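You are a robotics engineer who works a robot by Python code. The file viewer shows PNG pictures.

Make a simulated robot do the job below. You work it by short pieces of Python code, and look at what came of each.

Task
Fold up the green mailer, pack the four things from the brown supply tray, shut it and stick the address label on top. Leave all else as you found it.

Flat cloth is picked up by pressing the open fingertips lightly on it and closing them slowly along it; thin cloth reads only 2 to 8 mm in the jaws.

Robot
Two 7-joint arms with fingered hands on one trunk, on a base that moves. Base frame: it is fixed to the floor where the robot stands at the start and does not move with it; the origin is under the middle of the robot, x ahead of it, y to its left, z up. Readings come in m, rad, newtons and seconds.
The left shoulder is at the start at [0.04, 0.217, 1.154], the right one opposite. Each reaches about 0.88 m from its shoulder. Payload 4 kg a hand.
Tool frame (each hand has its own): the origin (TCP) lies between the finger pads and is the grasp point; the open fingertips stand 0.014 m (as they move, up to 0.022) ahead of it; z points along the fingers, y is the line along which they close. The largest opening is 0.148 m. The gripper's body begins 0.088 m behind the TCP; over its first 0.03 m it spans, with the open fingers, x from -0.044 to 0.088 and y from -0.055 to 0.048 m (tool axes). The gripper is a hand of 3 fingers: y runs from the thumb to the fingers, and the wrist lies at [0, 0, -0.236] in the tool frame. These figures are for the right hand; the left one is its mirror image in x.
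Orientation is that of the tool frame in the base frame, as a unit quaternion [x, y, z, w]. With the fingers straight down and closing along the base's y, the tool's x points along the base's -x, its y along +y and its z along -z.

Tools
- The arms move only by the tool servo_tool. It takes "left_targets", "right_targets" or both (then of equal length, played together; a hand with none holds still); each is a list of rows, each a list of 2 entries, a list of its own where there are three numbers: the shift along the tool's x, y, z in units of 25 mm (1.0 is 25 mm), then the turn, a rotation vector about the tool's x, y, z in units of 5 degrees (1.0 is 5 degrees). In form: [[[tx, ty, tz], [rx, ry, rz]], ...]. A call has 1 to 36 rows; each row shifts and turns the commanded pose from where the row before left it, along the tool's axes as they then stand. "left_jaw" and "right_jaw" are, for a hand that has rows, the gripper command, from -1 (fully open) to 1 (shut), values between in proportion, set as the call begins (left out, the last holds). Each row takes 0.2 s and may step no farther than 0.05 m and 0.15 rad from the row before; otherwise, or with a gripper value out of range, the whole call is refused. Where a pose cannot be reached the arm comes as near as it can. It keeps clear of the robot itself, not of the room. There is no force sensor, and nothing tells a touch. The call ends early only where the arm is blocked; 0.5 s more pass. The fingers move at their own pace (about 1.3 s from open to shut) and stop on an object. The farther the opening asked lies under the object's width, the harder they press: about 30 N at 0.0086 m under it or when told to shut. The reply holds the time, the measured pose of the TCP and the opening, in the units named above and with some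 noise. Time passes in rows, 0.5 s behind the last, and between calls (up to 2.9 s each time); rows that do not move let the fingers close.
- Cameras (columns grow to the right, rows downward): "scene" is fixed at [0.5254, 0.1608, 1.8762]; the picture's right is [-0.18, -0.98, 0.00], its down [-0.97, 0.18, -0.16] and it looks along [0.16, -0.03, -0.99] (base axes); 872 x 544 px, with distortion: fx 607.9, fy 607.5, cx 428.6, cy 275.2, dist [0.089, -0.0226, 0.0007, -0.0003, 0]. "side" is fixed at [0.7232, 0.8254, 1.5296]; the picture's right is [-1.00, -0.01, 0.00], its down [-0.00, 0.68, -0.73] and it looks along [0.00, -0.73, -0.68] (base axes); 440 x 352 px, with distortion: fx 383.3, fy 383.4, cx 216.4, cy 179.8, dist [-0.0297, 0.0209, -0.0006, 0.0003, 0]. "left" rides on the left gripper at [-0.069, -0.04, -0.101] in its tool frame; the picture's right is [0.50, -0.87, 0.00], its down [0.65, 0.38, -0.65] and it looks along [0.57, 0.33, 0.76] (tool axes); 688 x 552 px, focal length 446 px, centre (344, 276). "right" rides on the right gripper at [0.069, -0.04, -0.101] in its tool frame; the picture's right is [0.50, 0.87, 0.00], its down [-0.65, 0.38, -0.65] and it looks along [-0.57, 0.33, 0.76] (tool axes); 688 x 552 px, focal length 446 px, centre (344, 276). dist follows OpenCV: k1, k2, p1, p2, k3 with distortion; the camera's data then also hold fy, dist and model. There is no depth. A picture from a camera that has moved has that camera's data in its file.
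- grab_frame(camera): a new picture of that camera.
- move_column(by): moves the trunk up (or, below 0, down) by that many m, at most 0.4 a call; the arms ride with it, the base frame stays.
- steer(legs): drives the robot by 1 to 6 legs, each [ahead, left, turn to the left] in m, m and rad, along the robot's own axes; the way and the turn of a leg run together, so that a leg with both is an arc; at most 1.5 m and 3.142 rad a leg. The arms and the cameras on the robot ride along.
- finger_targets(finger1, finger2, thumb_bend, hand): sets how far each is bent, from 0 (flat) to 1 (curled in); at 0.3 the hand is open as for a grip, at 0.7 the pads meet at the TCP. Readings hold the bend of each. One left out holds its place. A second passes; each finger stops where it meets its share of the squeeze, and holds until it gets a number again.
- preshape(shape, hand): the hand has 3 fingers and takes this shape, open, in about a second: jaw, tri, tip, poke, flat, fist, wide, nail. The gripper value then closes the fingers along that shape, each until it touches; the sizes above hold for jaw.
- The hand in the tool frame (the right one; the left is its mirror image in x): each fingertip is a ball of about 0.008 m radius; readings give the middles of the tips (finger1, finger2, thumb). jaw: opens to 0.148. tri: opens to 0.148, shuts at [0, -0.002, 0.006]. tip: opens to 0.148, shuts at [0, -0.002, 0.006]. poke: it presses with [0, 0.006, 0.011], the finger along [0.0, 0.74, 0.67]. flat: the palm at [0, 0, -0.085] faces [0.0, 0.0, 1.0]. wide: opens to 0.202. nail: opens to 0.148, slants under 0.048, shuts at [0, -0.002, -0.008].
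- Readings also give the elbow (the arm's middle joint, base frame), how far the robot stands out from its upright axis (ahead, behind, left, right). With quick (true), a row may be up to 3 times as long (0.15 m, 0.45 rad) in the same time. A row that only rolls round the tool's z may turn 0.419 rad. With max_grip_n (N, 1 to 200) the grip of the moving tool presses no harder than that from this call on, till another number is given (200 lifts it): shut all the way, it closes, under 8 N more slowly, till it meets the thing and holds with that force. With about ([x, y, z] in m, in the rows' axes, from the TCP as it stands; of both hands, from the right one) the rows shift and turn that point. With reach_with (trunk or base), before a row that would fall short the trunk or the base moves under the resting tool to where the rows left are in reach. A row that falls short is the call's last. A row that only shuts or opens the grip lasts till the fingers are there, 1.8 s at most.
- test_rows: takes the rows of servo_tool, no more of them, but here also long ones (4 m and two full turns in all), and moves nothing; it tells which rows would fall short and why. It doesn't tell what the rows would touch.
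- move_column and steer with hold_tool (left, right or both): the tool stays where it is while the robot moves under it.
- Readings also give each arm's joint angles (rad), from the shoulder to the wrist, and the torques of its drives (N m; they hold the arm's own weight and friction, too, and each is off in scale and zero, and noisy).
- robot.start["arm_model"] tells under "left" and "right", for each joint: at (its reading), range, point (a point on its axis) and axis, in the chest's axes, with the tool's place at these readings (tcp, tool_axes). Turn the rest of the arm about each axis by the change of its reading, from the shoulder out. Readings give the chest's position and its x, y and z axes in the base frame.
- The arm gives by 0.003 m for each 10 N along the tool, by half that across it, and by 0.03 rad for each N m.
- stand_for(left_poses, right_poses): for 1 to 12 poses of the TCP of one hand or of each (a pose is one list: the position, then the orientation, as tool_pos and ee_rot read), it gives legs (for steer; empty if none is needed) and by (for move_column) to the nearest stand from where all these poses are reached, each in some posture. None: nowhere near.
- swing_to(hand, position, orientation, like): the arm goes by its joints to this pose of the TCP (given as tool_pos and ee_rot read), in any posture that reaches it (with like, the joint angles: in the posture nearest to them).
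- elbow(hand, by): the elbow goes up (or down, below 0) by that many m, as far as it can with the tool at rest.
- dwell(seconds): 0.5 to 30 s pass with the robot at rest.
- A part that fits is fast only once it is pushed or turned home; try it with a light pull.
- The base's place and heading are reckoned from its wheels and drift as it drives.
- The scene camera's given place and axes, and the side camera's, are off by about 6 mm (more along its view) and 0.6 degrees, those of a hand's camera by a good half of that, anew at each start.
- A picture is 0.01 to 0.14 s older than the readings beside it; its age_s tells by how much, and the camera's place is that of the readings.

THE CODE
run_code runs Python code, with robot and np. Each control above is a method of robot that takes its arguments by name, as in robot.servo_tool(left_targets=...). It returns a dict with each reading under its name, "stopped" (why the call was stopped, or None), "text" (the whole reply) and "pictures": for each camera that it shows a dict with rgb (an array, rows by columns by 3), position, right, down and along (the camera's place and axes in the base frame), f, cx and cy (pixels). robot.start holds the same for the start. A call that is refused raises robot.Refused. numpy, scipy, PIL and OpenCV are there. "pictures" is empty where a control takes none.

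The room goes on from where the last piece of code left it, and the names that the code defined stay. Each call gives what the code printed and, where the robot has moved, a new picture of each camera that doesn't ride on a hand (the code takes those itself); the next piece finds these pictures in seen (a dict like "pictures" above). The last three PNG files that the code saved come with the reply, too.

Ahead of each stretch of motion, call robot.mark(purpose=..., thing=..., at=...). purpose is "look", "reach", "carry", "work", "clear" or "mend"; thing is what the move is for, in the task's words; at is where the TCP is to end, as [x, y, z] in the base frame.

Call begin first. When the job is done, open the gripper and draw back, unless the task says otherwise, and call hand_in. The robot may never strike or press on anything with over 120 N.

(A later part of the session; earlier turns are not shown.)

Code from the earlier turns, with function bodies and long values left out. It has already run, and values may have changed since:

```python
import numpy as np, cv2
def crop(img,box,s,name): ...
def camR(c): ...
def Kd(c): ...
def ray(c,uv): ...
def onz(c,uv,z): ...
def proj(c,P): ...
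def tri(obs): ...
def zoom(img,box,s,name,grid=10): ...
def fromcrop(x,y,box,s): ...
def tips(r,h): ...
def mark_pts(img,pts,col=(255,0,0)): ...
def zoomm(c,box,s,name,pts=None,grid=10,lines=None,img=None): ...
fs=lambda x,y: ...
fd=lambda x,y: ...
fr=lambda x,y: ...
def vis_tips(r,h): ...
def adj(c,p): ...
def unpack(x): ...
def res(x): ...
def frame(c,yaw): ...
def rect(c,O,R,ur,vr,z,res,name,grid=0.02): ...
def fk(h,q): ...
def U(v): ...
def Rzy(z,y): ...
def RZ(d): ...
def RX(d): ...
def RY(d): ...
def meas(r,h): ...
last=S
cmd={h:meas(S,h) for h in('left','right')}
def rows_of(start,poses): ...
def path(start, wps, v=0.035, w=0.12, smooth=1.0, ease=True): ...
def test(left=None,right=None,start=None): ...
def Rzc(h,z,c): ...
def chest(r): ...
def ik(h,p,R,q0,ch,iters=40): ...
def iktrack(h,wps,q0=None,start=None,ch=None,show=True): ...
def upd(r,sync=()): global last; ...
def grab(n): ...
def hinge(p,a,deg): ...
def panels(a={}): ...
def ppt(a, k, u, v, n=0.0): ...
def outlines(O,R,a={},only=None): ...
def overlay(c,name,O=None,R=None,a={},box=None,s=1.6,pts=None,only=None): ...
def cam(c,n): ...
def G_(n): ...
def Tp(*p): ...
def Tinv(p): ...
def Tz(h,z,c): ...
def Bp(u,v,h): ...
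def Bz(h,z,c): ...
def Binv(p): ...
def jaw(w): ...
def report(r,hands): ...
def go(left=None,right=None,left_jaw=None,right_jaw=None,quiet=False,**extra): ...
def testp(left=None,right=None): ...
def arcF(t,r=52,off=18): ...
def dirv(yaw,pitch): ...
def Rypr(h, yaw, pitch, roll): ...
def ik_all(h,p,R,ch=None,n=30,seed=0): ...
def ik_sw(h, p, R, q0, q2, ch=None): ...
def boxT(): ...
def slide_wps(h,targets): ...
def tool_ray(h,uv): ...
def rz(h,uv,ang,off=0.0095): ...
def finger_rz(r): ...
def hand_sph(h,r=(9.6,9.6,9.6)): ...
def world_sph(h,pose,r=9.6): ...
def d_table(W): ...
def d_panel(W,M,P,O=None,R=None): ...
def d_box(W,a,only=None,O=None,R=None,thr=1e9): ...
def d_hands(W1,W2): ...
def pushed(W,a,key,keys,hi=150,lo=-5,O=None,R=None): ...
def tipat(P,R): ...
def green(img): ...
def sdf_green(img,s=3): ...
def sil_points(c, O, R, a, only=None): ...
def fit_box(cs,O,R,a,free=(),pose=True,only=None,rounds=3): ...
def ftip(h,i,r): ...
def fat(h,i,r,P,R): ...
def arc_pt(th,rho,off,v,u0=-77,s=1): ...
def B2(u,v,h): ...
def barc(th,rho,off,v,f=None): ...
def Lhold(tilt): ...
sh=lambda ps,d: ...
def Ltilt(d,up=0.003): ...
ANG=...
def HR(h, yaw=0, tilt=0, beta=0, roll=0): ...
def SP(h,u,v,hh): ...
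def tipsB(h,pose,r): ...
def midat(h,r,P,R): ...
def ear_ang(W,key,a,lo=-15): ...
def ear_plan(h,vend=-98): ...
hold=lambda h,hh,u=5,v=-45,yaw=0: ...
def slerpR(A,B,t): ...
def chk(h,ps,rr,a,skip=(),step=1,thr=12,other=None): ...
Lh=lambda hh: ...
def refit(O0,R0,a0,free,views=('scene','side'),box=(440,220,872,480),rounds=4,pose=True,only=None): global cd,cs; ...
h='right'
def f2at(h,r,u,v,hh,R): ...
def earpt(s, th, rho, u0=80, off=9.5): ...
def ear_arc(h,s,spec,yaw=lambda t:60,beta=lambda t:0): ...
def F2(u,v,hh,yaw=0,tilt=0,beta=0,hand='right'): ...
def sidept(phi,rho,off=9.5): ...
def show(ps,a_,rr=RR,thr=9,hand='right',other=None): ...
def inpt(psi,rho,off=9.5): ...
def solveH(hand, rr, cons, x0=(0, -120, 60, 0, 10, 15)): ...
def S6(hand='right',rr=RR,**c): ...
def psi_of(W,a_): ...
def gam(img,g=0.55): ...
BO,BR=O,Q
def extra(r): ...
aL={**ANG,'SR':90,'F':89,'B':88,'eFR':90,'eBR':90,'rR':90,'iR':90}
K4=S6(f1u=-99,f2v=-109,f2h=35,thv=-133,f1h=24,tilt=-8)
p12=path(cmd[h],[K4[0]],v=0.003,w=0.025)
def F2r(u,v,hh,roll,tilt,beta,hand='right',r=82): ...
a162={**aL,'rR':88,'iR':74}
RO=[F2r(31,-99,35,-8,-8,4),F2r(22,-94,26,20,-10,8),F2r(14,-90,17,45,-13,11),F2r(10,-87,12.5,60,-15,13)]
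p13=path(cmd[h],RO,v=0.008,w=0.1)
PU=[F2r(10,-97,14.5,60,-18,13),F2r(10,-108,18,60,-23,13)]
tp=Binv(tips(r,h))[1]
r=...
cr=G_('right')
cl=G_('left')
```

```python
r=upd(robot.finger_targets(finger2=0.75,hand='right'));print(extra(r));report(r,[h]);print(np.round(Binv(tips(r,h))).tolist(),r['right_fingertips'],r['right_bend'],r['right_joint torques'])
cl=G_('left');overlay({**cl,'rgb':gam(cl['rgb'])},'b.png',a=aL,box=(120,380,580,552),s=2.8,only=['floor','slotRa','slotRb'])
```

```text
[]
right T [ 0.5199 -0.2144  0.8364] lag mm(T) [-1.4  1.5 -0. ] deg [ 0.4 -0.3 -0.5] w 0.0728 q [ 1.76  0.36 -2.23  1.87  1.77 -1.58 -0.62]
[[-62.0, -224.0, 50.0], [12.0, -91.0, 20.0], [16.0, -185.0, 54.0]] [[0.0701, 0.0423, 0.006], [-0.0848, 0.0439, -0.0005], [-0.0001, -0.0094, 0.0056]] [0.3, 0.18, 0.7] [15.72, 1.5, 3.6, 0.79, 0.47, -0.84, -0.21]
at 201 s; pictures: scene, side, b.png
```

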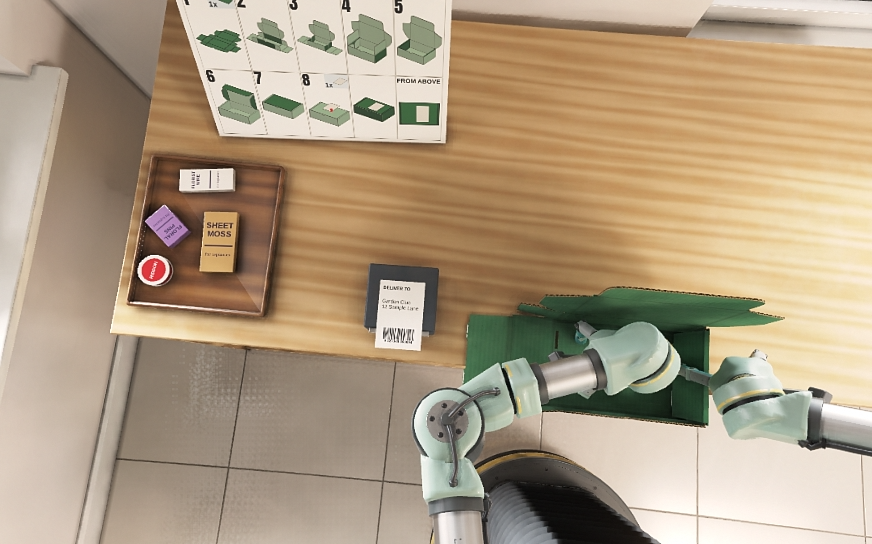

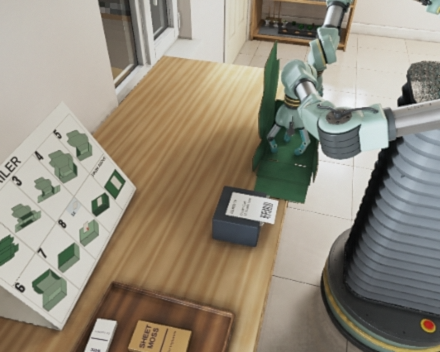

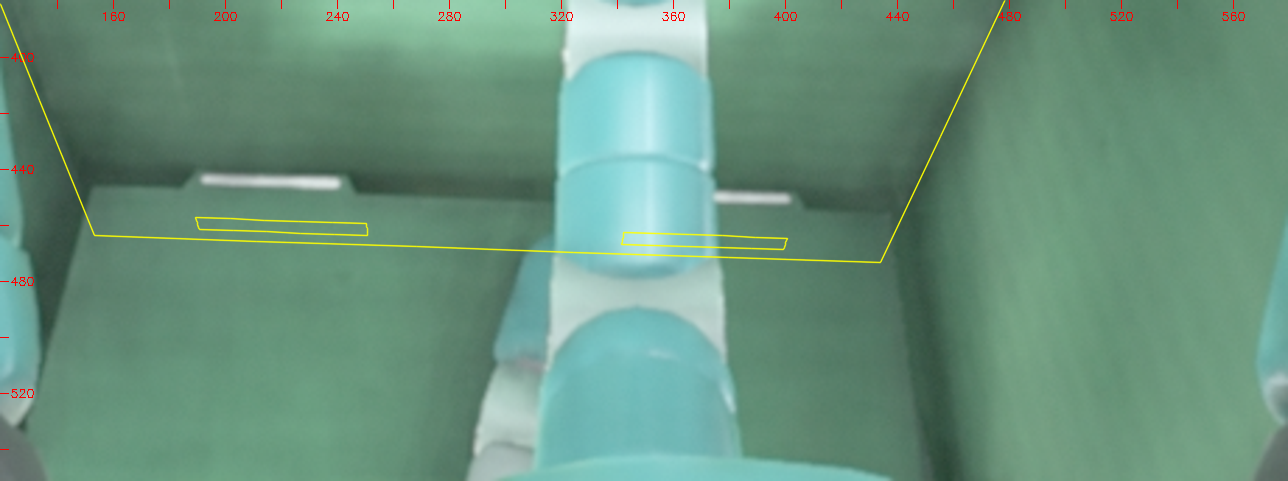

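```python
R63=(63,63,10)
def F63(u,v,hh,roll,tilt,beta,hand='right'): return F2r(u,v,hh,roll,tilt,beta,hand,63)
a150={**aL,'rR':82,'iR':68,'F':87,'B':88}
WP=[F63(20,-96,32,52,-15,6),F63(38,-98,51,36,-8,-12),F63(46,-99,57,16,0,-19),F63(48,-98,57,-5,4,-19),F63(51,-94,42,-4,1,-7),F63(53,-87,24,0,0,-1),F63(54,-85,15,0,0,0)]
p14=path(cmd[h],WP,v=0.009,w=0.09)
for ps in p14[::2]+[p14[-1]]: show(ps,a150,rr=R63,thr=7)
print(len(p14),testp(right=p14))
```

```text
[[-44, -212, 50], [12, -121, 26], [19, -183, 53]] {'eFR': (5.4, 'f2m'), 'eBR': (-10.0, 'f2d'), 'SR': (-10.0, 'f2d'), 'rR': (1.3, 'f2m'), 'iR': (-10.0, 'f2m')} 18.7 36
[[-46, -188, 48], [18, -101, 31], [19, -167, 50]] {'eBR': (4.4, 'f2d'), 'iR': (-10.0, 'f2d')} 23.1 34
[[-48, -175, 56], [25, -96, 38], [19, -162, 54]] {'iR': (-10.0, 'f2d')} 30.3 40
[[-49, -166, 68], [33, -97, 46], [19, -163, 60]] {'T': (-8.4, 'wrist'), 'iR': (-10.0, 'f2d')} 37.9 56
[[-49, -155, 80], [39, -98, 52], [17, -161, 65]] {'lid': (4.4, 'wrist'), 'T': (-19.3, 'wrist'), 'wR': (-2.7, 'palm'), 'iR': (-8.8, 'f2d')} 44.1 64
[[-52, -141, 86], [43, -98, 55], [12, -157, 68]] {'lid': (6.2, 'wrist'), 'T': (-13.4, 'wrist'), 'wR': (-5.8, 'palm'), 'iR': (-7.5, 'f2d')} 47.1 67
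[[-54, -126, 91], [46, -99, 57], [6, -152, 71]] {'lid': (5.3, 'f2m'), 'T': (-4.9, 'wrist'), 'eBR': (6.7, 'f2d'), 'wR': (-5.9, 'palm'), 'rR': (6.0, 'f2d'), 'iR': (-7.1, 'f2d')} 49.2 70
[[-55, -106, 92], [48, -98, 57], [-1, -143, 72]] {'lid': (3.5, 'f2m'), 'T': (-5.2, 'wrist'), 'wR': (-1.6, 'palm'), 'rR': (6.0, 'f2d'), 'iR': (-6.5, 'f2d')} 49.2 70
[[-55, -91, 88], [48, -98, 55], [-7, -135, 70]] {'lid': (4.1, 'f2m'), 'T': (-5.5, 'wrist'), 'wR': (5.8, 'f2m'), 'SR': (6.1, 'thd'), 'rR': (5.5, 'f2d'), 'iR': (-7.2, 'f2d')} 47.4 70
[[-57, -87, 63], [51, -95, 45], [-6, -133, 53]] {'T': (4.6, 'wrist'), 'eFR': (6.3, 'thd'), 'SR': (3.2, 'thd'), 'iR': (-10.0, 'f2d')} 37.3 69
[[-57, -87, 40], [52, -90, 33], [-4, -130, 36]] {'eFR': (4.1, 'thd'), 'eBR': (7.0, 'thd'), 'SR': (0.7, 'thd'), 'iR': (-10.0, 'f2d')} 25.1 60
[[-56, -86, 20], [54, -86, 19], [-1, -127, 19]] {'eFR': (2.1, 'thd'), 'eBR': (2.9, 'thd'), 'SR': (-2.0, 'thd'), 'iR': (-10.0, 'f1d')} 11.2 54
[[-55, -85, 15], [54, -85, 15], [-1, -127, 15]] {'floor': (4.5, 'f1d'), 'eFR': (1.4, 'thd'), 'eBR': (1.9, 'thd'), 'SR': (-2.8, 'thd'), 'iR': (-10.0, 'f1d')} 7.5 53
24 every row is in reach
at 201 s; pictures: scene, side
```

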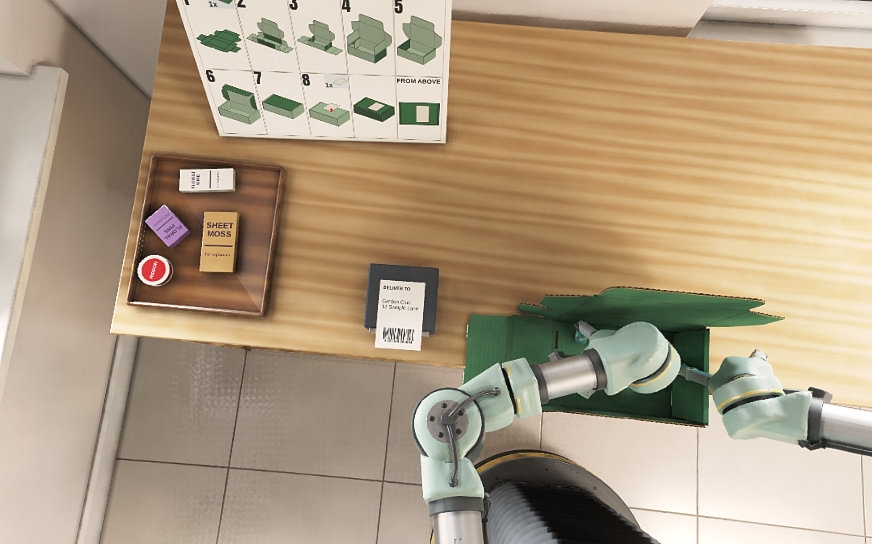

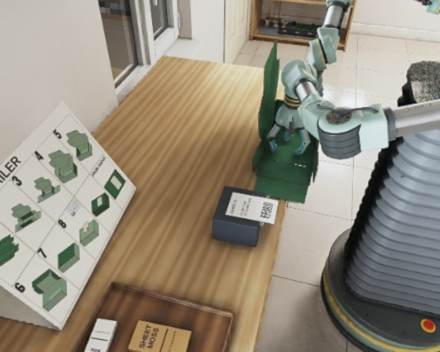

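```python
WP=[F63(12,-96,32,52,-15,7),F63(16,-98,51,36,-5,-9),F63(24,-99,57,16,4,-19),F63(32,-98,57,-4,9,-19),F63(47,-97,53,-4,9,-16),F63(52,-93,39,-3,3,-6),F63(54,-87,24,0,0,-1),F63(54,-85,15,0,0,0)]
p14=path(cmd[h],WP,v=0.009,w=0.09)
for ps in p14[4:-5]: show(ps,a150,rr=R63,thr=5)
print(len(p14),testp(right=p14))
```

```text
[[-60, -176, 52], [13, -96, 38], [7, -163, 52]] {'iR': (-10.0, 'f2d')} 29.9 44
[[-64, -171, 57], [14, -96, 42], [4, -163, 54]] {'iR': (-10.0, 'f2d')} 33.9 52
[[-67, -167, 62], [15, -97, 45], [1, -163, 56]] {'iR': (-10.0, 'f2d')} 37.7 56
[[-70, -163, 67], [16, -97, 49], [-2, -163, 59]] {'iR': (-9.9, 'f2d')} 41.3 58
[[-72, -158, 72], [17, -98, 52], [-5, -162, 60]] {'iR': (-8.9, 'f2d')} 44.0 60
[[-73, -151, 76], [19, -98, 53], [-7, -161, 62]] {'iR': (-8.0, 'f2d')} 45.6 61
[[-74, -145, 80], [21, -98, 55], [-10, -159, 63]] {'iR': (-7.5, 'f2d')} 47.0 62
[[-75, -138, 84], [22, -98, 56], [-12, -157, 65]] {'iR': (-7.2, 'f2d')} 48.2 63
[[-75, -131, 88], [24, -99, 57], [-15, -155, 66]] {'iR': (-7.2, 'f2d')} 49.2 64
[[-75, -122, 90], [26, -98, 57], [-17, -151, 67]] {'iR': (-6.8, 'f2d')} 49.3 64
[[-74, -113, 91], [29, -98, 57], [-19, -146, 68]] {'rR': (4.9, 'f2d'), 'iR': (-6.5, 'f2d')} 49.3 64
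[[-72, -104, 92], [31, -98, 57], [-20, -142, 69]] {'rR': (4.4, 'f2d'), 'iR': (-6.5, 'f2d')} 49.3 65
[[-70, -97, 92], [34, -98, 57], [-20, -138, 69]] {'rR': (3.8, 'f2d'), 'iR': (-6.7, 'f2d')} 48.8 65
[[-63, -95, 87], [41, -97, 54], [-13, -137, 65]] {'rR': (3.6, 'f2m'), 'iR': (-7.3, 'f2d')} 46.8 67
[[-58, -93, 79], [48, -96, 51], [-8, -136, 60]] {'rR': (4.4, 'f2m'), 'iR': (-8.3, 'f2d')} 43.3 69
[[-57, -91, 66], [50, -95, 45], [-6, -134, 52]] {'SR': (4.7, 'thd'), 'iR': (-9.8, 'f2d')} 37.7 69
25 every row is in reach
at 201 s; pictures: scene, side
```

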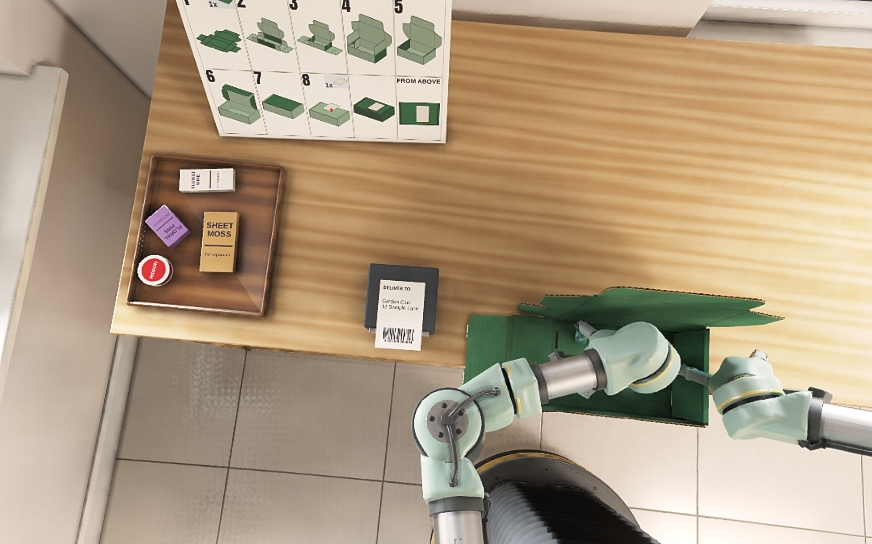

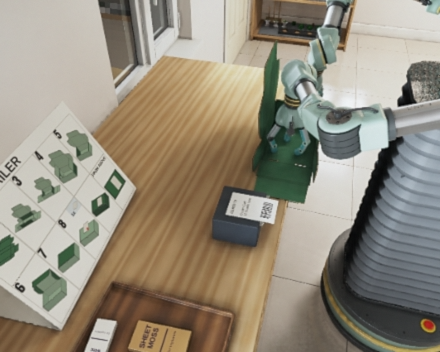

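```python
r=upd(robot.finger_targets(finger1=0.40,finger2=0.40,hand='right'));print(r['right_bend'],np.round(Binv(tips(r,h))).tolist())
r=go(right=path(cmd[h],WP[:1],v=0.004,w=0.04));print(np.round(Binv(tips(r,h))).tolist(),r['right_fingertips'],r['right_bend'],r['right_joint torques'])
cl=G_('left');overlay({**cl,'rgb':gam(cl['rgb'])},'b.png',a=aL,box=(120,380,580,552),s=2.8,only=['floor','slotRa','slotRb'])
```

```text
[0.39, 0.19, 0.69] [[-46.0, -214.0, 51.0], [12.0, -90.0, 21.0], [18.0, -184.0, 55.0]]
TEXT ["right joints allow a turn about the tool's z of: [3.665, -2.443]"]
right T [ 0.5154 -0.1887  0.8351] lag mm(T) [-0.   1.   1.2] deg [-0.   0.  -0.4] w 0.0548 q [ 1.74  0.39 -2.16  1.81  1.87 -1.5  -0.61]
[[-56.0, -180.0, 47.0], [10.0, -91.0, 25.0], [11.0, -161.0, 51.0]] [[0.0557, 0.0321, 0.0066], [-0.0573, 0.0383, 0.0121], [-0.0001, -0.0094, 0.0056]] [0.4, 0.36, 0.69] [17.18, 0.41, 5.34, 0.49, 0.11, -0.46, -0.02]
at 204 s; pictures: scene, side, b.png
```

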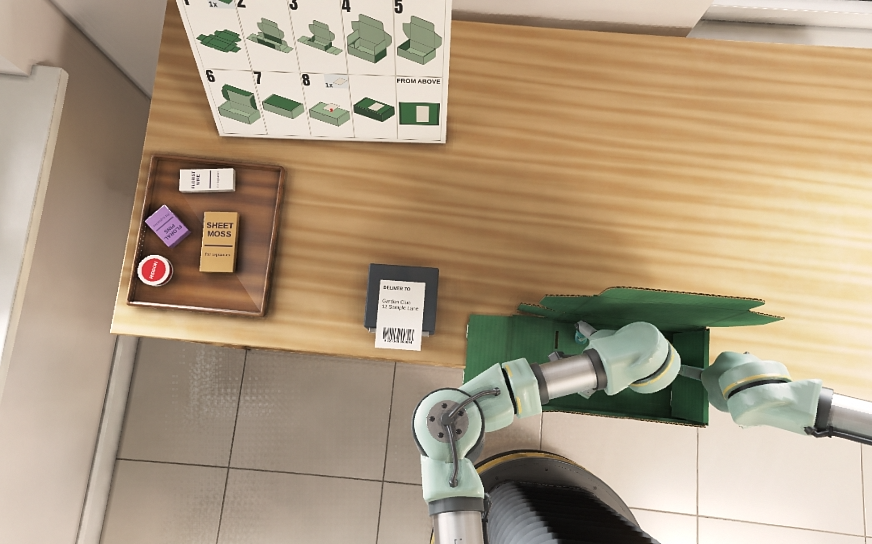

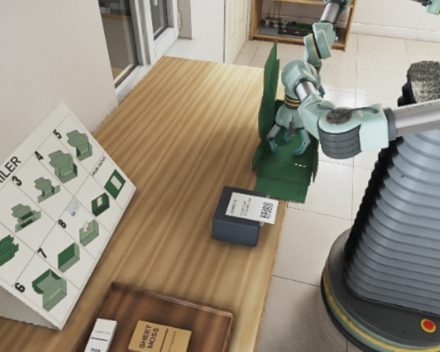

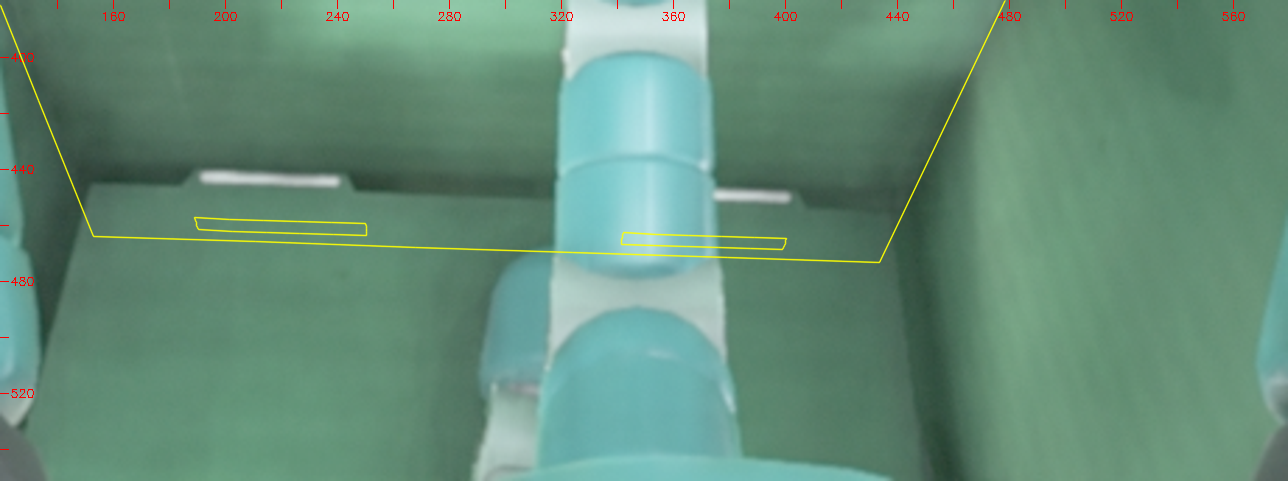

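```python
p14=path(cmd[h],WP[1:5],v=0.009,w=0.09)
r=go(right=p14);T_=Binv(tips(r,h));print(np.round(T_).tolist(),r['right_bend'])
cl=G_('left');overlay({**cl,'rgb':gam(cl['rgb'])},'a.png',a=aL,box=(120,380,580,552),s=2.8,only=['floor','slotRa','slotRb'])
if T_[0][0]>-66 and T_[0][1]>-100 and T_[1][1]>-102:
    r=go(right=path(cmd[h],WP[5:],v=0.009,w=0.06));print(np.round(Binv(tips(r,h))).tolist(),r['right_fingertips'],r['right_bend'],r['right_joint torques'])
cr=G_('right');overlay(cr,'c.png',a=aL,s=1.5);cl=G_('left');overlay({**cl,'rgb':gam(cl['rgb'])},'b.png',a=aL,box=(120,380,580,552),s=2.8,only=['floor','slotRa','slotRb'])
```

```text
TEXT ["right joints allow a turn about the tool's z of: [3.665, -3.665]"]
right T [ 0.5077 -0.1605  0.8527] lag mm(T) [0.4 1.8 1.9] deg [ 0.4 -0.1 -0.2] w 0.0548 q [ 1.7   0.48 -2.07  1.48  2.48 -1.42 -0.31]
[[-58.0, -92.0, 86.0], [24.0, -89.0, 52.0], [-7.0, -134.0, 65.0]] [0.4, 0.46, 0.69]
TEXT ["right joints allow a turn about the tool's z of: [3.142, -3.142]"]
right T [ 0.5118 -0.1521  0.8052] lag mm(T) [-0.7 -0.9  3.2] deg [ 0.5 -0.5 -0.2] w 0.0553 q [ 1.72  0.41 -2.2   1.71  1.95 -1.15 -0.01]
[[-56.0, -86.0, 18.0], [32.0, -82.0, 9.0], [-1.0, -129.0, 19.0]] [[0.0552, 0.0316, 0.0063], [-0.0331, 0.035, 0.0159], [-0.0002, -0.0118, 0.0054]] [0.4, 0.46, 0.68] [13.72, -0.76, 5.04, 0.54, 0.05, 0.51, 0.06]
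at 210 s; pictures: scene, side, a.png, c.png, b.png
```

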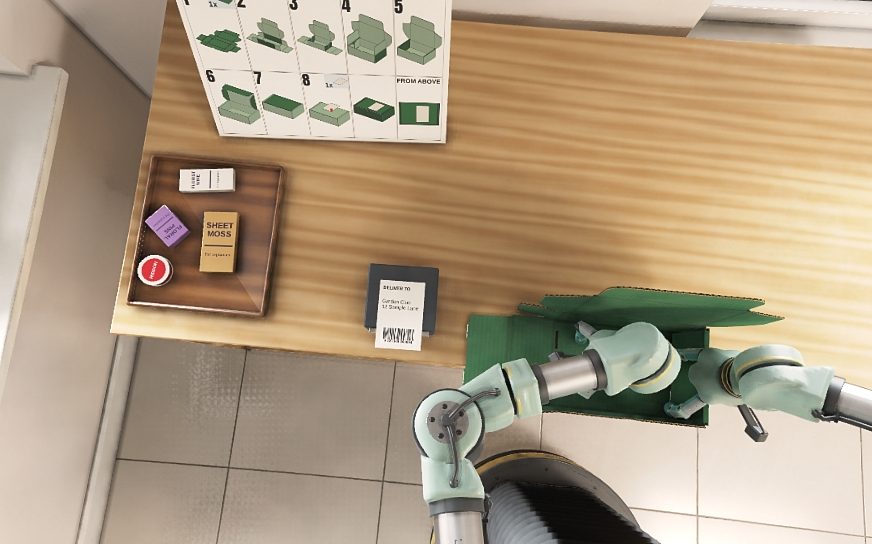

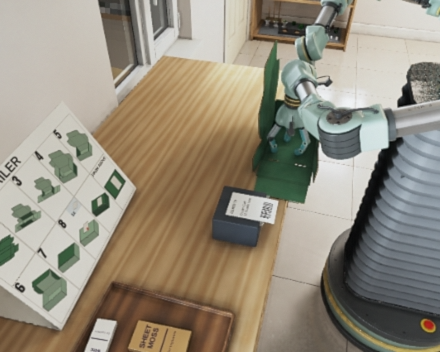

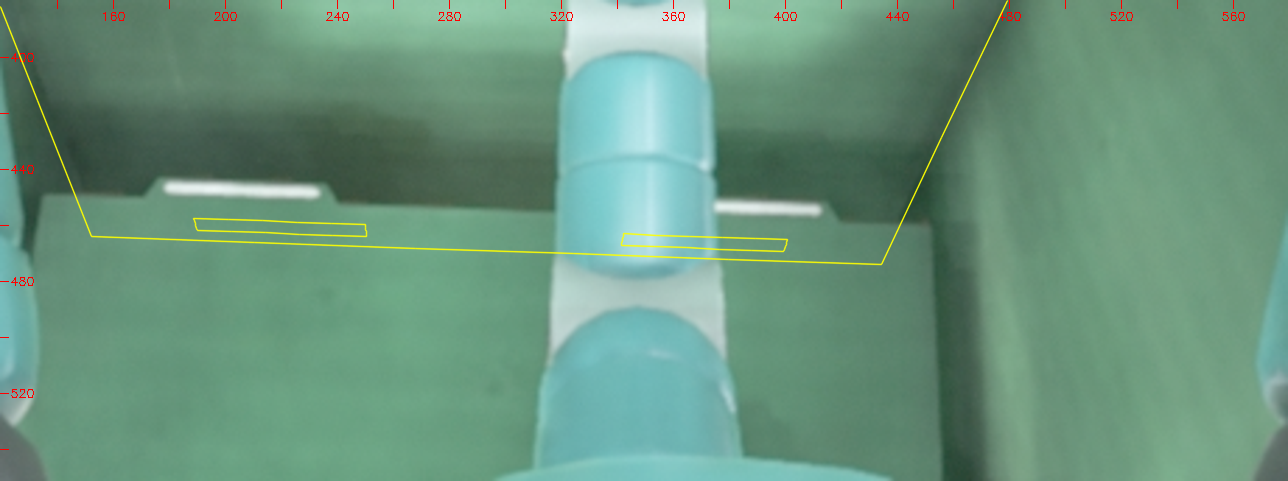

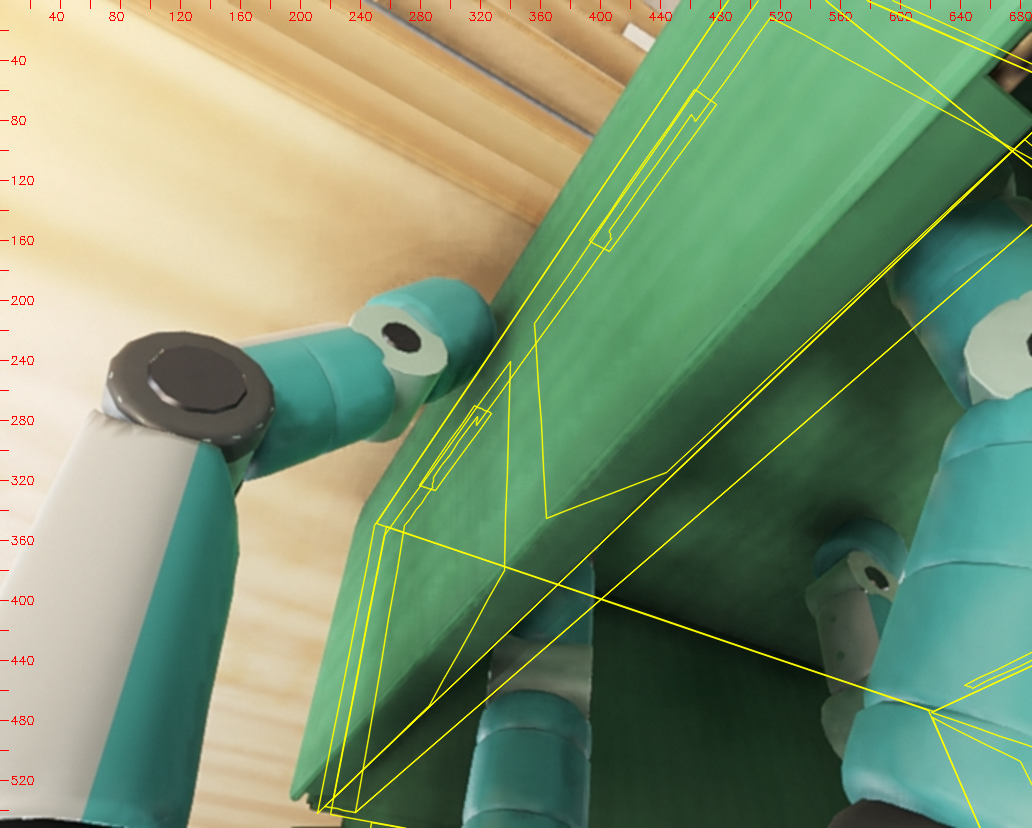

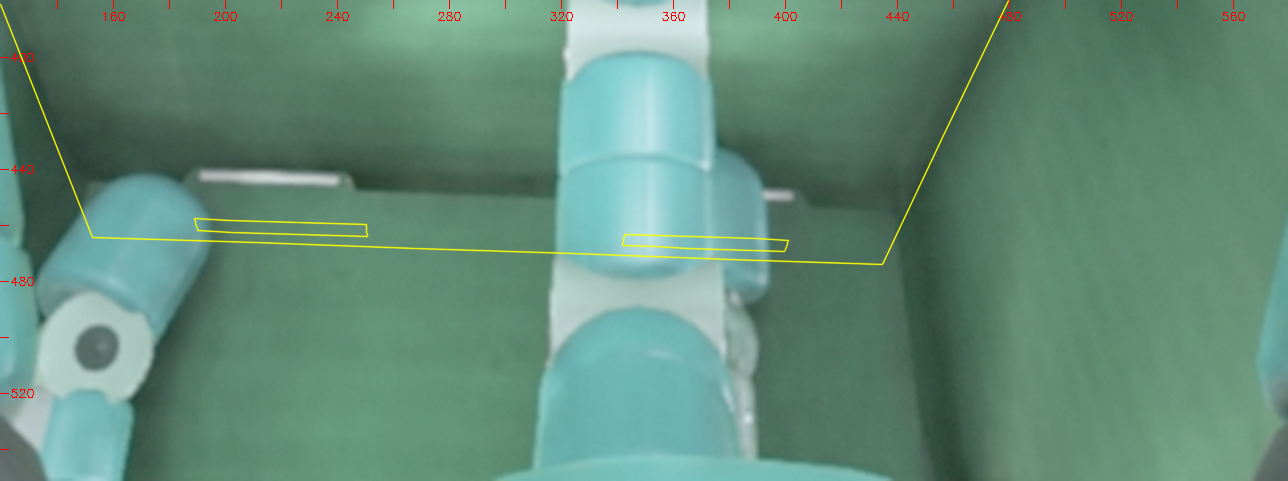

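```python
p0,R0=cmd[h]
pp=[(p0+[0,0,0.005*min(1,(i+1)/7)],R0) for i in range(10)]
r=go(right=pp,right_jaw=1,max_grip_n=200);print(np.round(Binv(tips(r,h))).tolist(),r['right_fingertips'],r['right_bend'],r['right_joint torques'])
cr=G_('right');overlay(cr,'c.png',a=aL,s=1.5);cl=G_('left');overlay({**cl,'rgb':gam(cl['rgb'])},'b.png',a=aL,box=(120,380,580,552),s=2.8,only=['floor','slotRa','slotRb'])
```

```text
TEXT ["right joints allow a turn about the tool's z of: [3.142, -3.142]"]
right T [ 0.5126 -0.1482  0.8071] lag mm(T) [0.1 3.  0.1] deg [ 0.3  0.  -0.2] w 0.0161 q [ 1.72  0.4  -2.2   1.71  1.97 -1.16 -0.02]
[[-32.0, -94.0, 20.0], [13.0, -95.0, 14.0], [-0.0, -129.0, 18.0]] [[0.0312, 0.0198, 0.0067], [-0.0133, 0.0187, 0.012], [-0.0004, -0.0153, 0.008]] [0.55, 0.61, 0.68] [18.27, 2.11, 3.64, 0.03, 0.0, -1.44, 0.14]
at 213 s; pictures: scene, side, c.png, b.png
```

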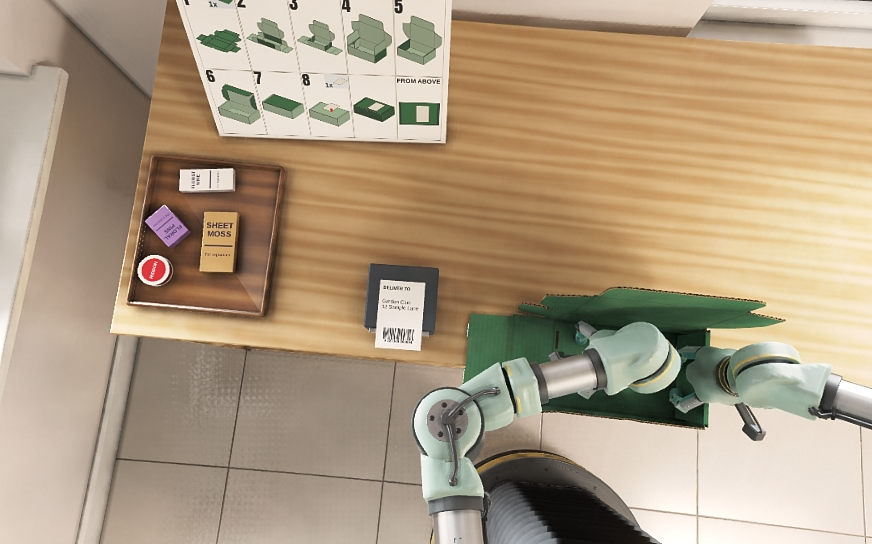

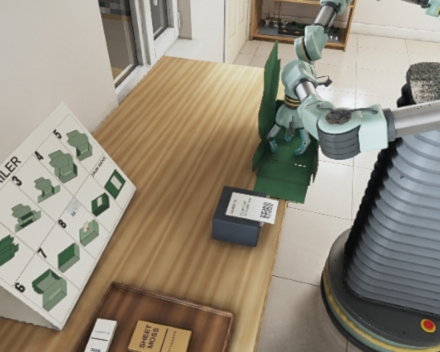

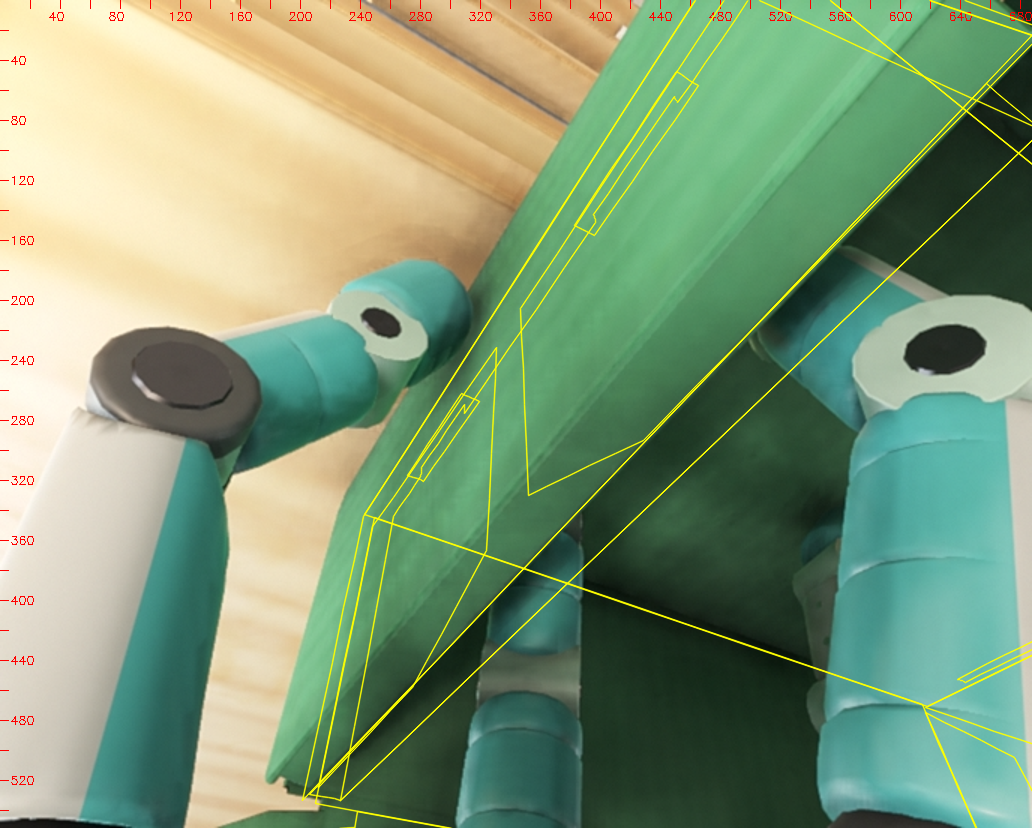

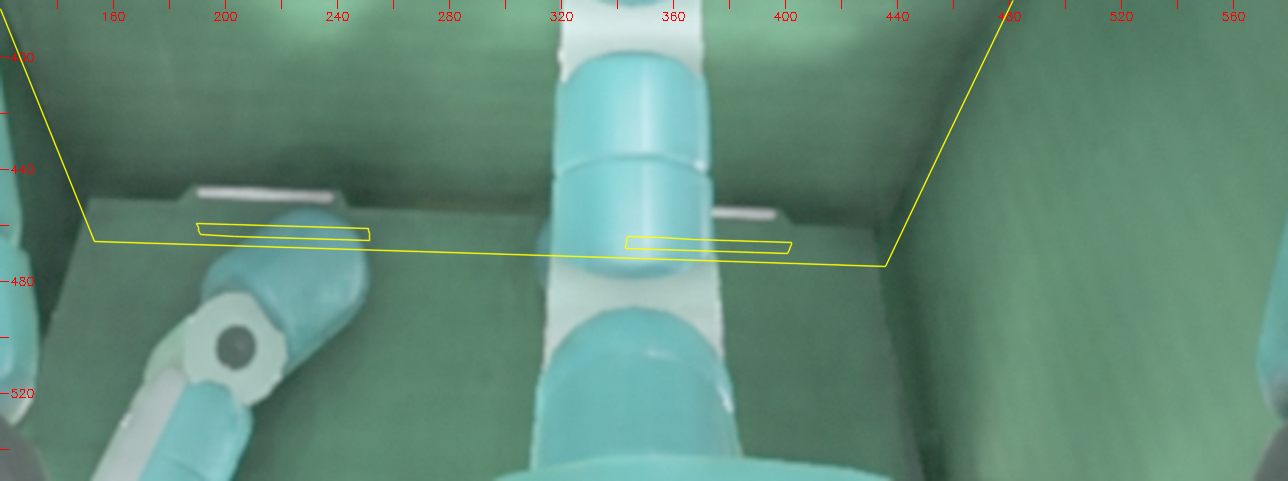

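```python
r=upd(robot.dwell(seconds=2.0));print(extra(r));report(r,[h,'left']);print(np.round(Binv(tips(r,h))).tolist(),r['right_fingertips'],r['right_bend'],r['right_joint torques'],r['left_bend'],r['left_joint torques'])
O,Q,a=refit(BO,BR,{**aL,'rR':80,'iR':86},('F','B','lid'),rounds=4)
cl=G_('left');overlay({**cl,'rgb':gam(cl['rgb'])},'b.png',O,Q,a=aL,box=(120,380,580,552),s=2.8,only=['floor','slotRa','slotRb'])
```

```text
[]
right T [ 0.513  -0.1507  0.8059] lag mm(T) [ 0.5  0.5 -1.1] deg [-0.  -0.  -0.6] w 0.01 q [ 1.72  0.4  -2.2   1.7   1.96 -1.16 -0.01]
left T [0.5248 0.0099 0.7962] lag mm(T) [ 2.9 -1.7 10.2] deg [-0.1 -0.6 -0.3] w 0.066 q [ 1.24  0.27 -1.46  1.53 -2.52  1.91  1.23]
[[-11.0, -107.0, 26.0], [-1.0, -108.0, 21.0], [-1.0, -126.0, 19.0]] [[0.0108, 0.0088, -0.0007], [0.0015, 0.0083, 0.0043], [0.0004, -0.0099, 0.0056]] [0.69, 0.72, 0.68] [19.81, 0.13, 7.14, 0.79, 0.3, -0.24, -0.14] [0.55, 0.54, 0.52] [9.75, 1.63, 0.18, -0.25, 0.07, 0.13, 0.12]
fit: inliers 0.60 pose [ 0.5128 -0.038   0.781 ] -0.92 {'F': 88.0, 'B': 87.4, 'lid': -0.7}
at 215 s; pictures: scene, side, a.png, b.png
```

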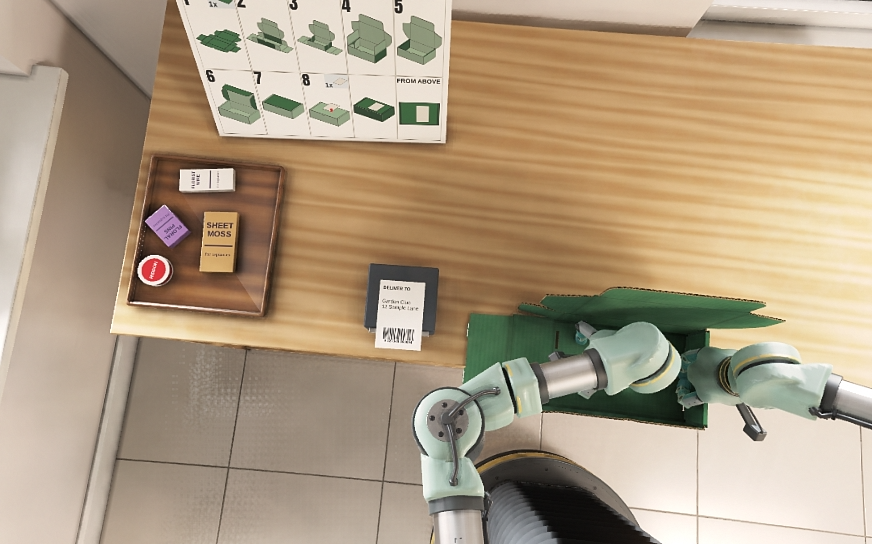

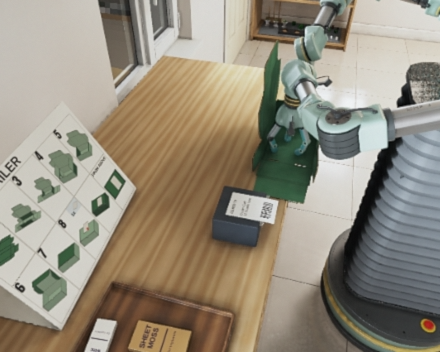

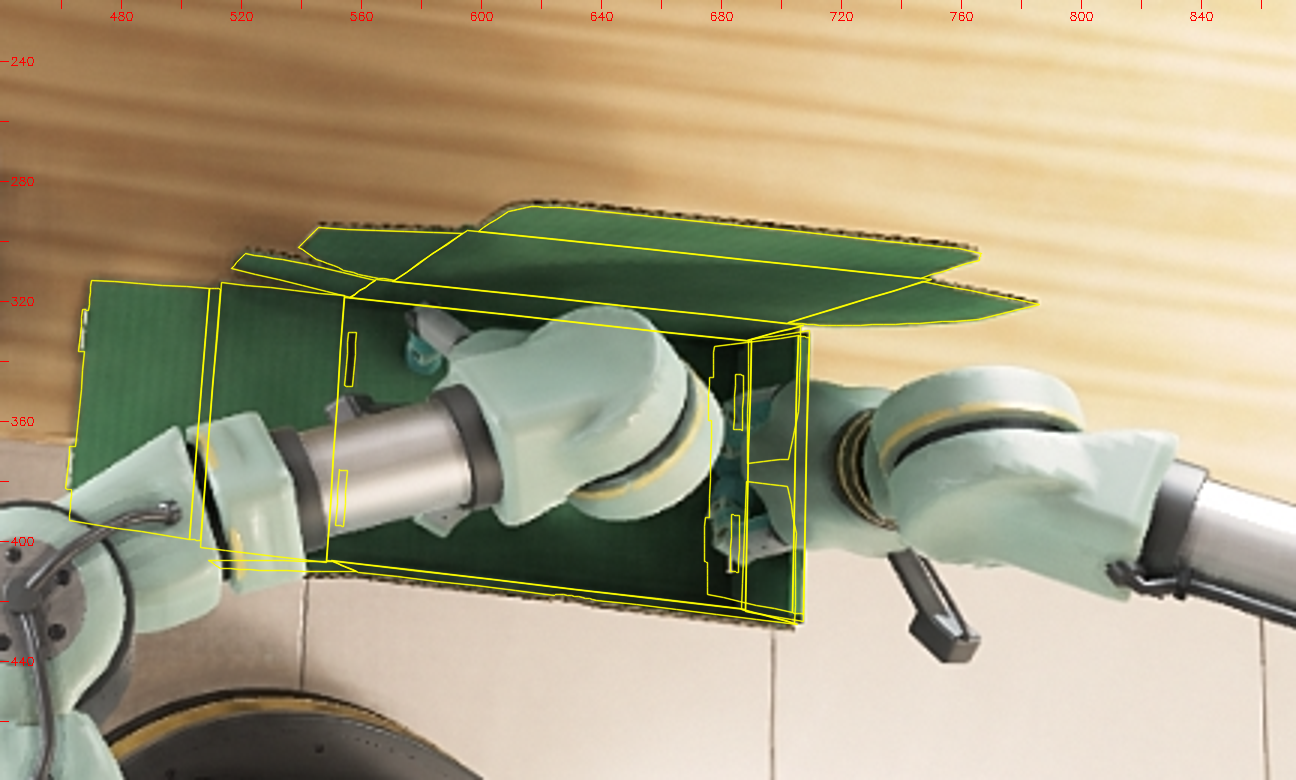

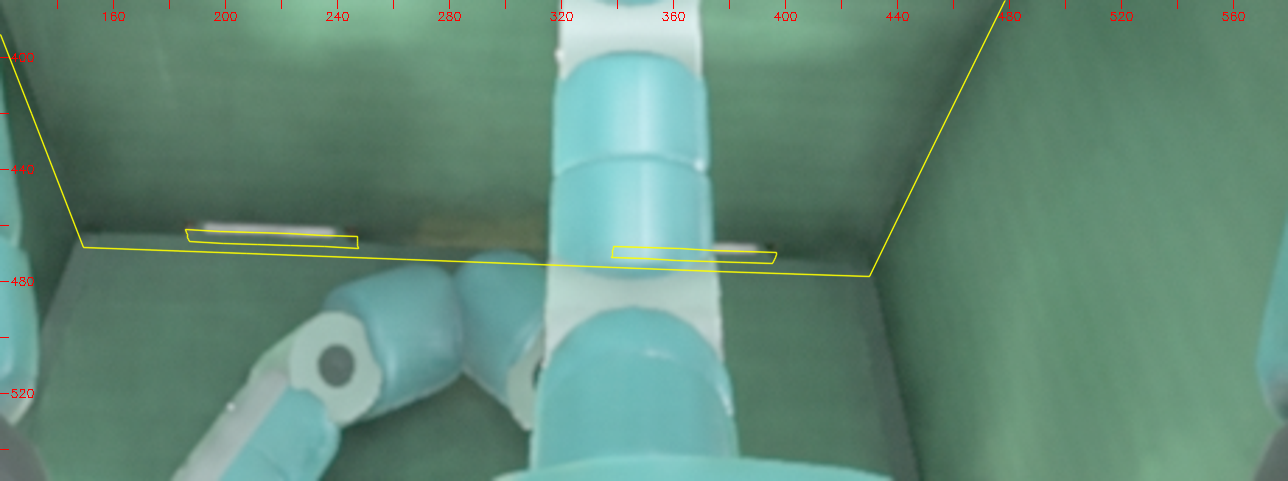

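```python
BO,BR=O,Q;ANG.update(F=88,B=87.4,lid=-0.7,SR=90,rR=90,iR=90,eFR=90,eBR=90)
zoom(gam(cl['rgb']),(170,440,410,490),5,'a.png',grid=5)
p0,R0=cmd[h]
r=go(right=path(cmd[h],[(p0-[0,0,0.009],R0)],v=0.002));print(np.round(Binv(tips(r,h))).tolist(),r['right_fingertips'],r['right_bend'],r['right_joint torques'])
cl=G_('left');zoom(gam(cl['rgb']),(170,440,410,490),5,'b.png',grid=5)
cr=G_('right');overlay(cr,'c.png',a=aL,s=1.5,only=['slotRa'])
```

```text
TEXT ["right joints allow a turn about the tool's z of: [3.142, -3.142]"]
right T [ 0.5135 -0.1505  0.8045] lag mm(T) [1.  0.7 6.5] deg [ 0.  -0.1 -0.6] w 0.0102 q [ 1.72  0.4  -2.2   1.7   1.96 -1.16 -0.01]
[[-8.0, -104.0, 24.0], [1.0, -104.0, 19.0], [2.0, -122.0, 18.0]] [[0.0108, 0.0088, -0.0007], [0.0015, 0.0083, 0.0043], [0.0004, -0.0099, 0.0056]] [0.69, 0.72, 0.68] [12.79, -1.41, 4.07, 0.24, -0.15, 0.46, -0.14]
at 217 s; pictures: scene, side, a.png, b.png, c.png
```

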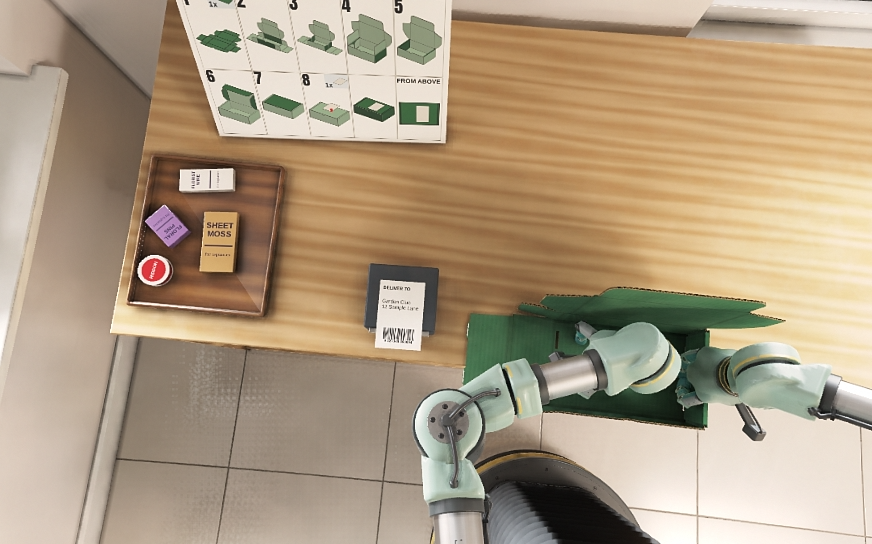

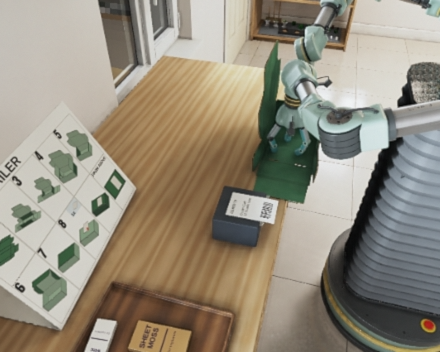

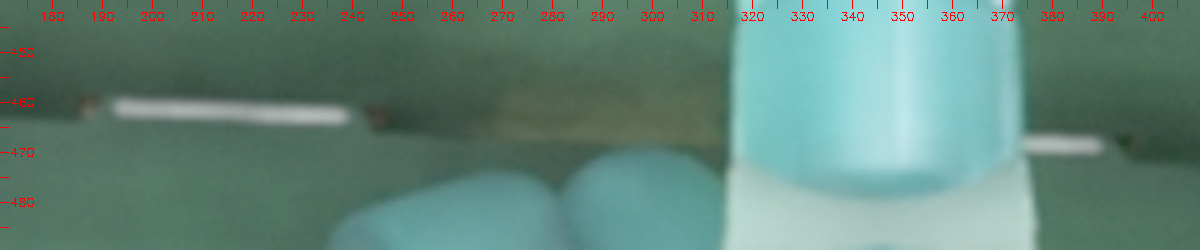

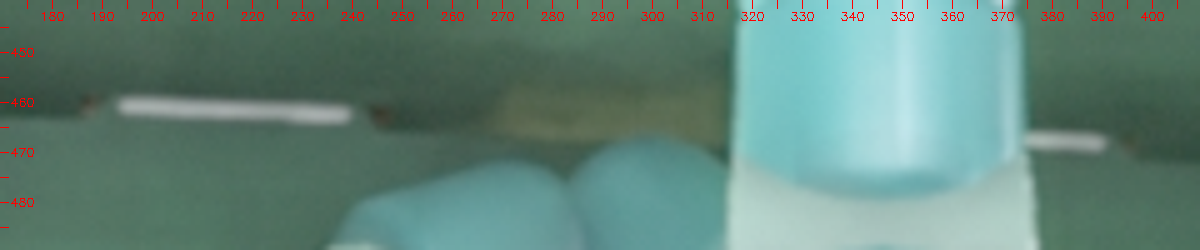

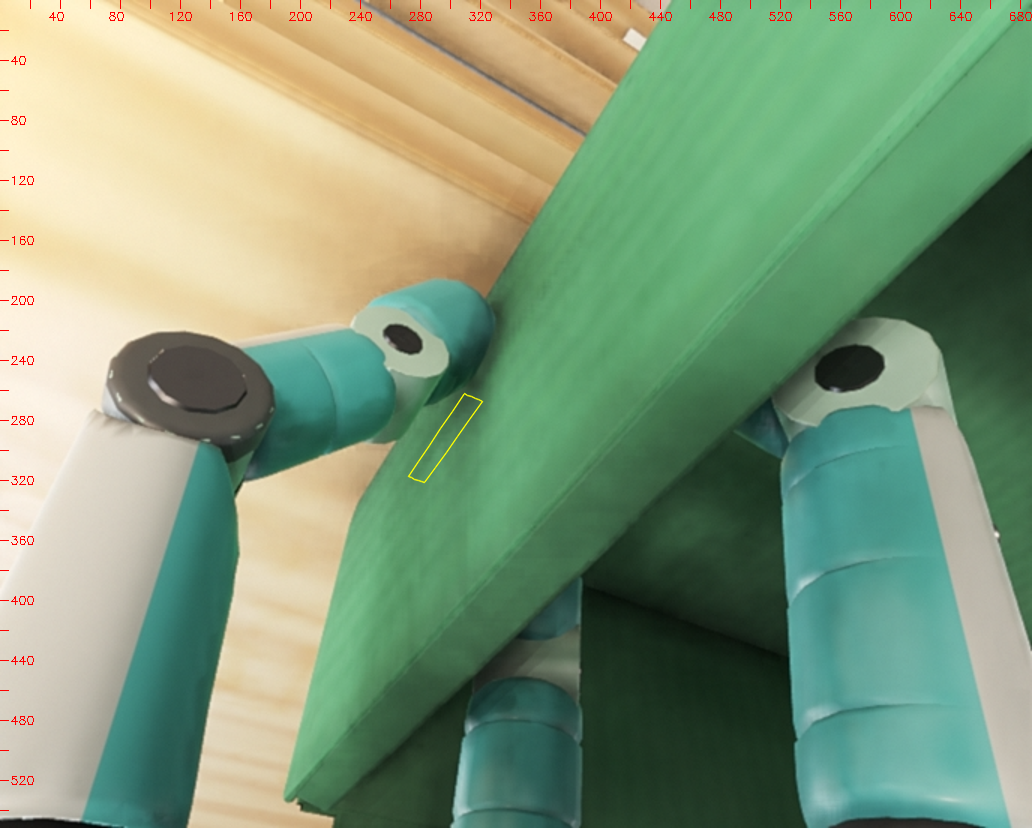

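```python
def extra(r): return [l for l in r['text'].split('\n') if not any(l.startswith(s) for s in('time','left_','right_','left joints','right joints','trunk travel','robot x','stands out','chest'))]
print(r.keys())
p0,R0=cmd[h]
r=go(right=path(cmd[h],[(p0+BR@[0,-0.005,-0.002],R0),(p0+BR@[0,-0.006,-0.006],R0)],v=0.002));print(np.round(Binv(tips(r,h))).tolist(),r['right_fingertips'],r['right_bend'],r['right_joint torques'])
cl=G_('left');zoom(gam(cl['rgb']),(170,440,410,490),5,'b.png',grid=5)
```

```text
dict_keys(['stopped', 'text', 'time', 'left_tool_pos', 'left_ee_rot', 'left_grip_width', 'left_shape', 'left_bend', 'left_fingertips', 'left_joint angles', 'left_joint torques', 'left_elbow', 'right_tool_pos', 'right_ee_rot', 'right_grip_width', 'right_shape', 'right_bend', 'right_fingertips', 'right_joint angles', 'right_joint torques', 'right_elbow', "right joints allow a turn about the tool's z of", 'trunk travel left (down, up)', 'robot x, y, heading', 'stands out', 'chest position', 'chest axes', 'pictures'])
TEXT ["right joints allow a turn about the tool's z of: [3.142, -3.142]"]
right T [ 0.5148 -0.1524  0.8036] lag mm(T) [ 2.3  4.8 11.6] deg [ 0.4 -0.1 -0.7] w 0.011 q [ 1.71  0.41 -2.2   1.7   1.96 -1.16 -0.02]
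[[-8.0, -104.0, 23.0], [0.0, -105.0, 19.0], [3.0, -123.0, 18.0]] [[0.0121, 0.01, -0.0008], [0.0033, 0.0089, 0.0037], [0.0006, -0.0085, 0.005]] [0.68, 0.72, 0.68] [9.66, 2.3, -0.53, -1.18, -0.85, -1.27, -0.21]
at 218 s; pictures: scene, side, b.png
```

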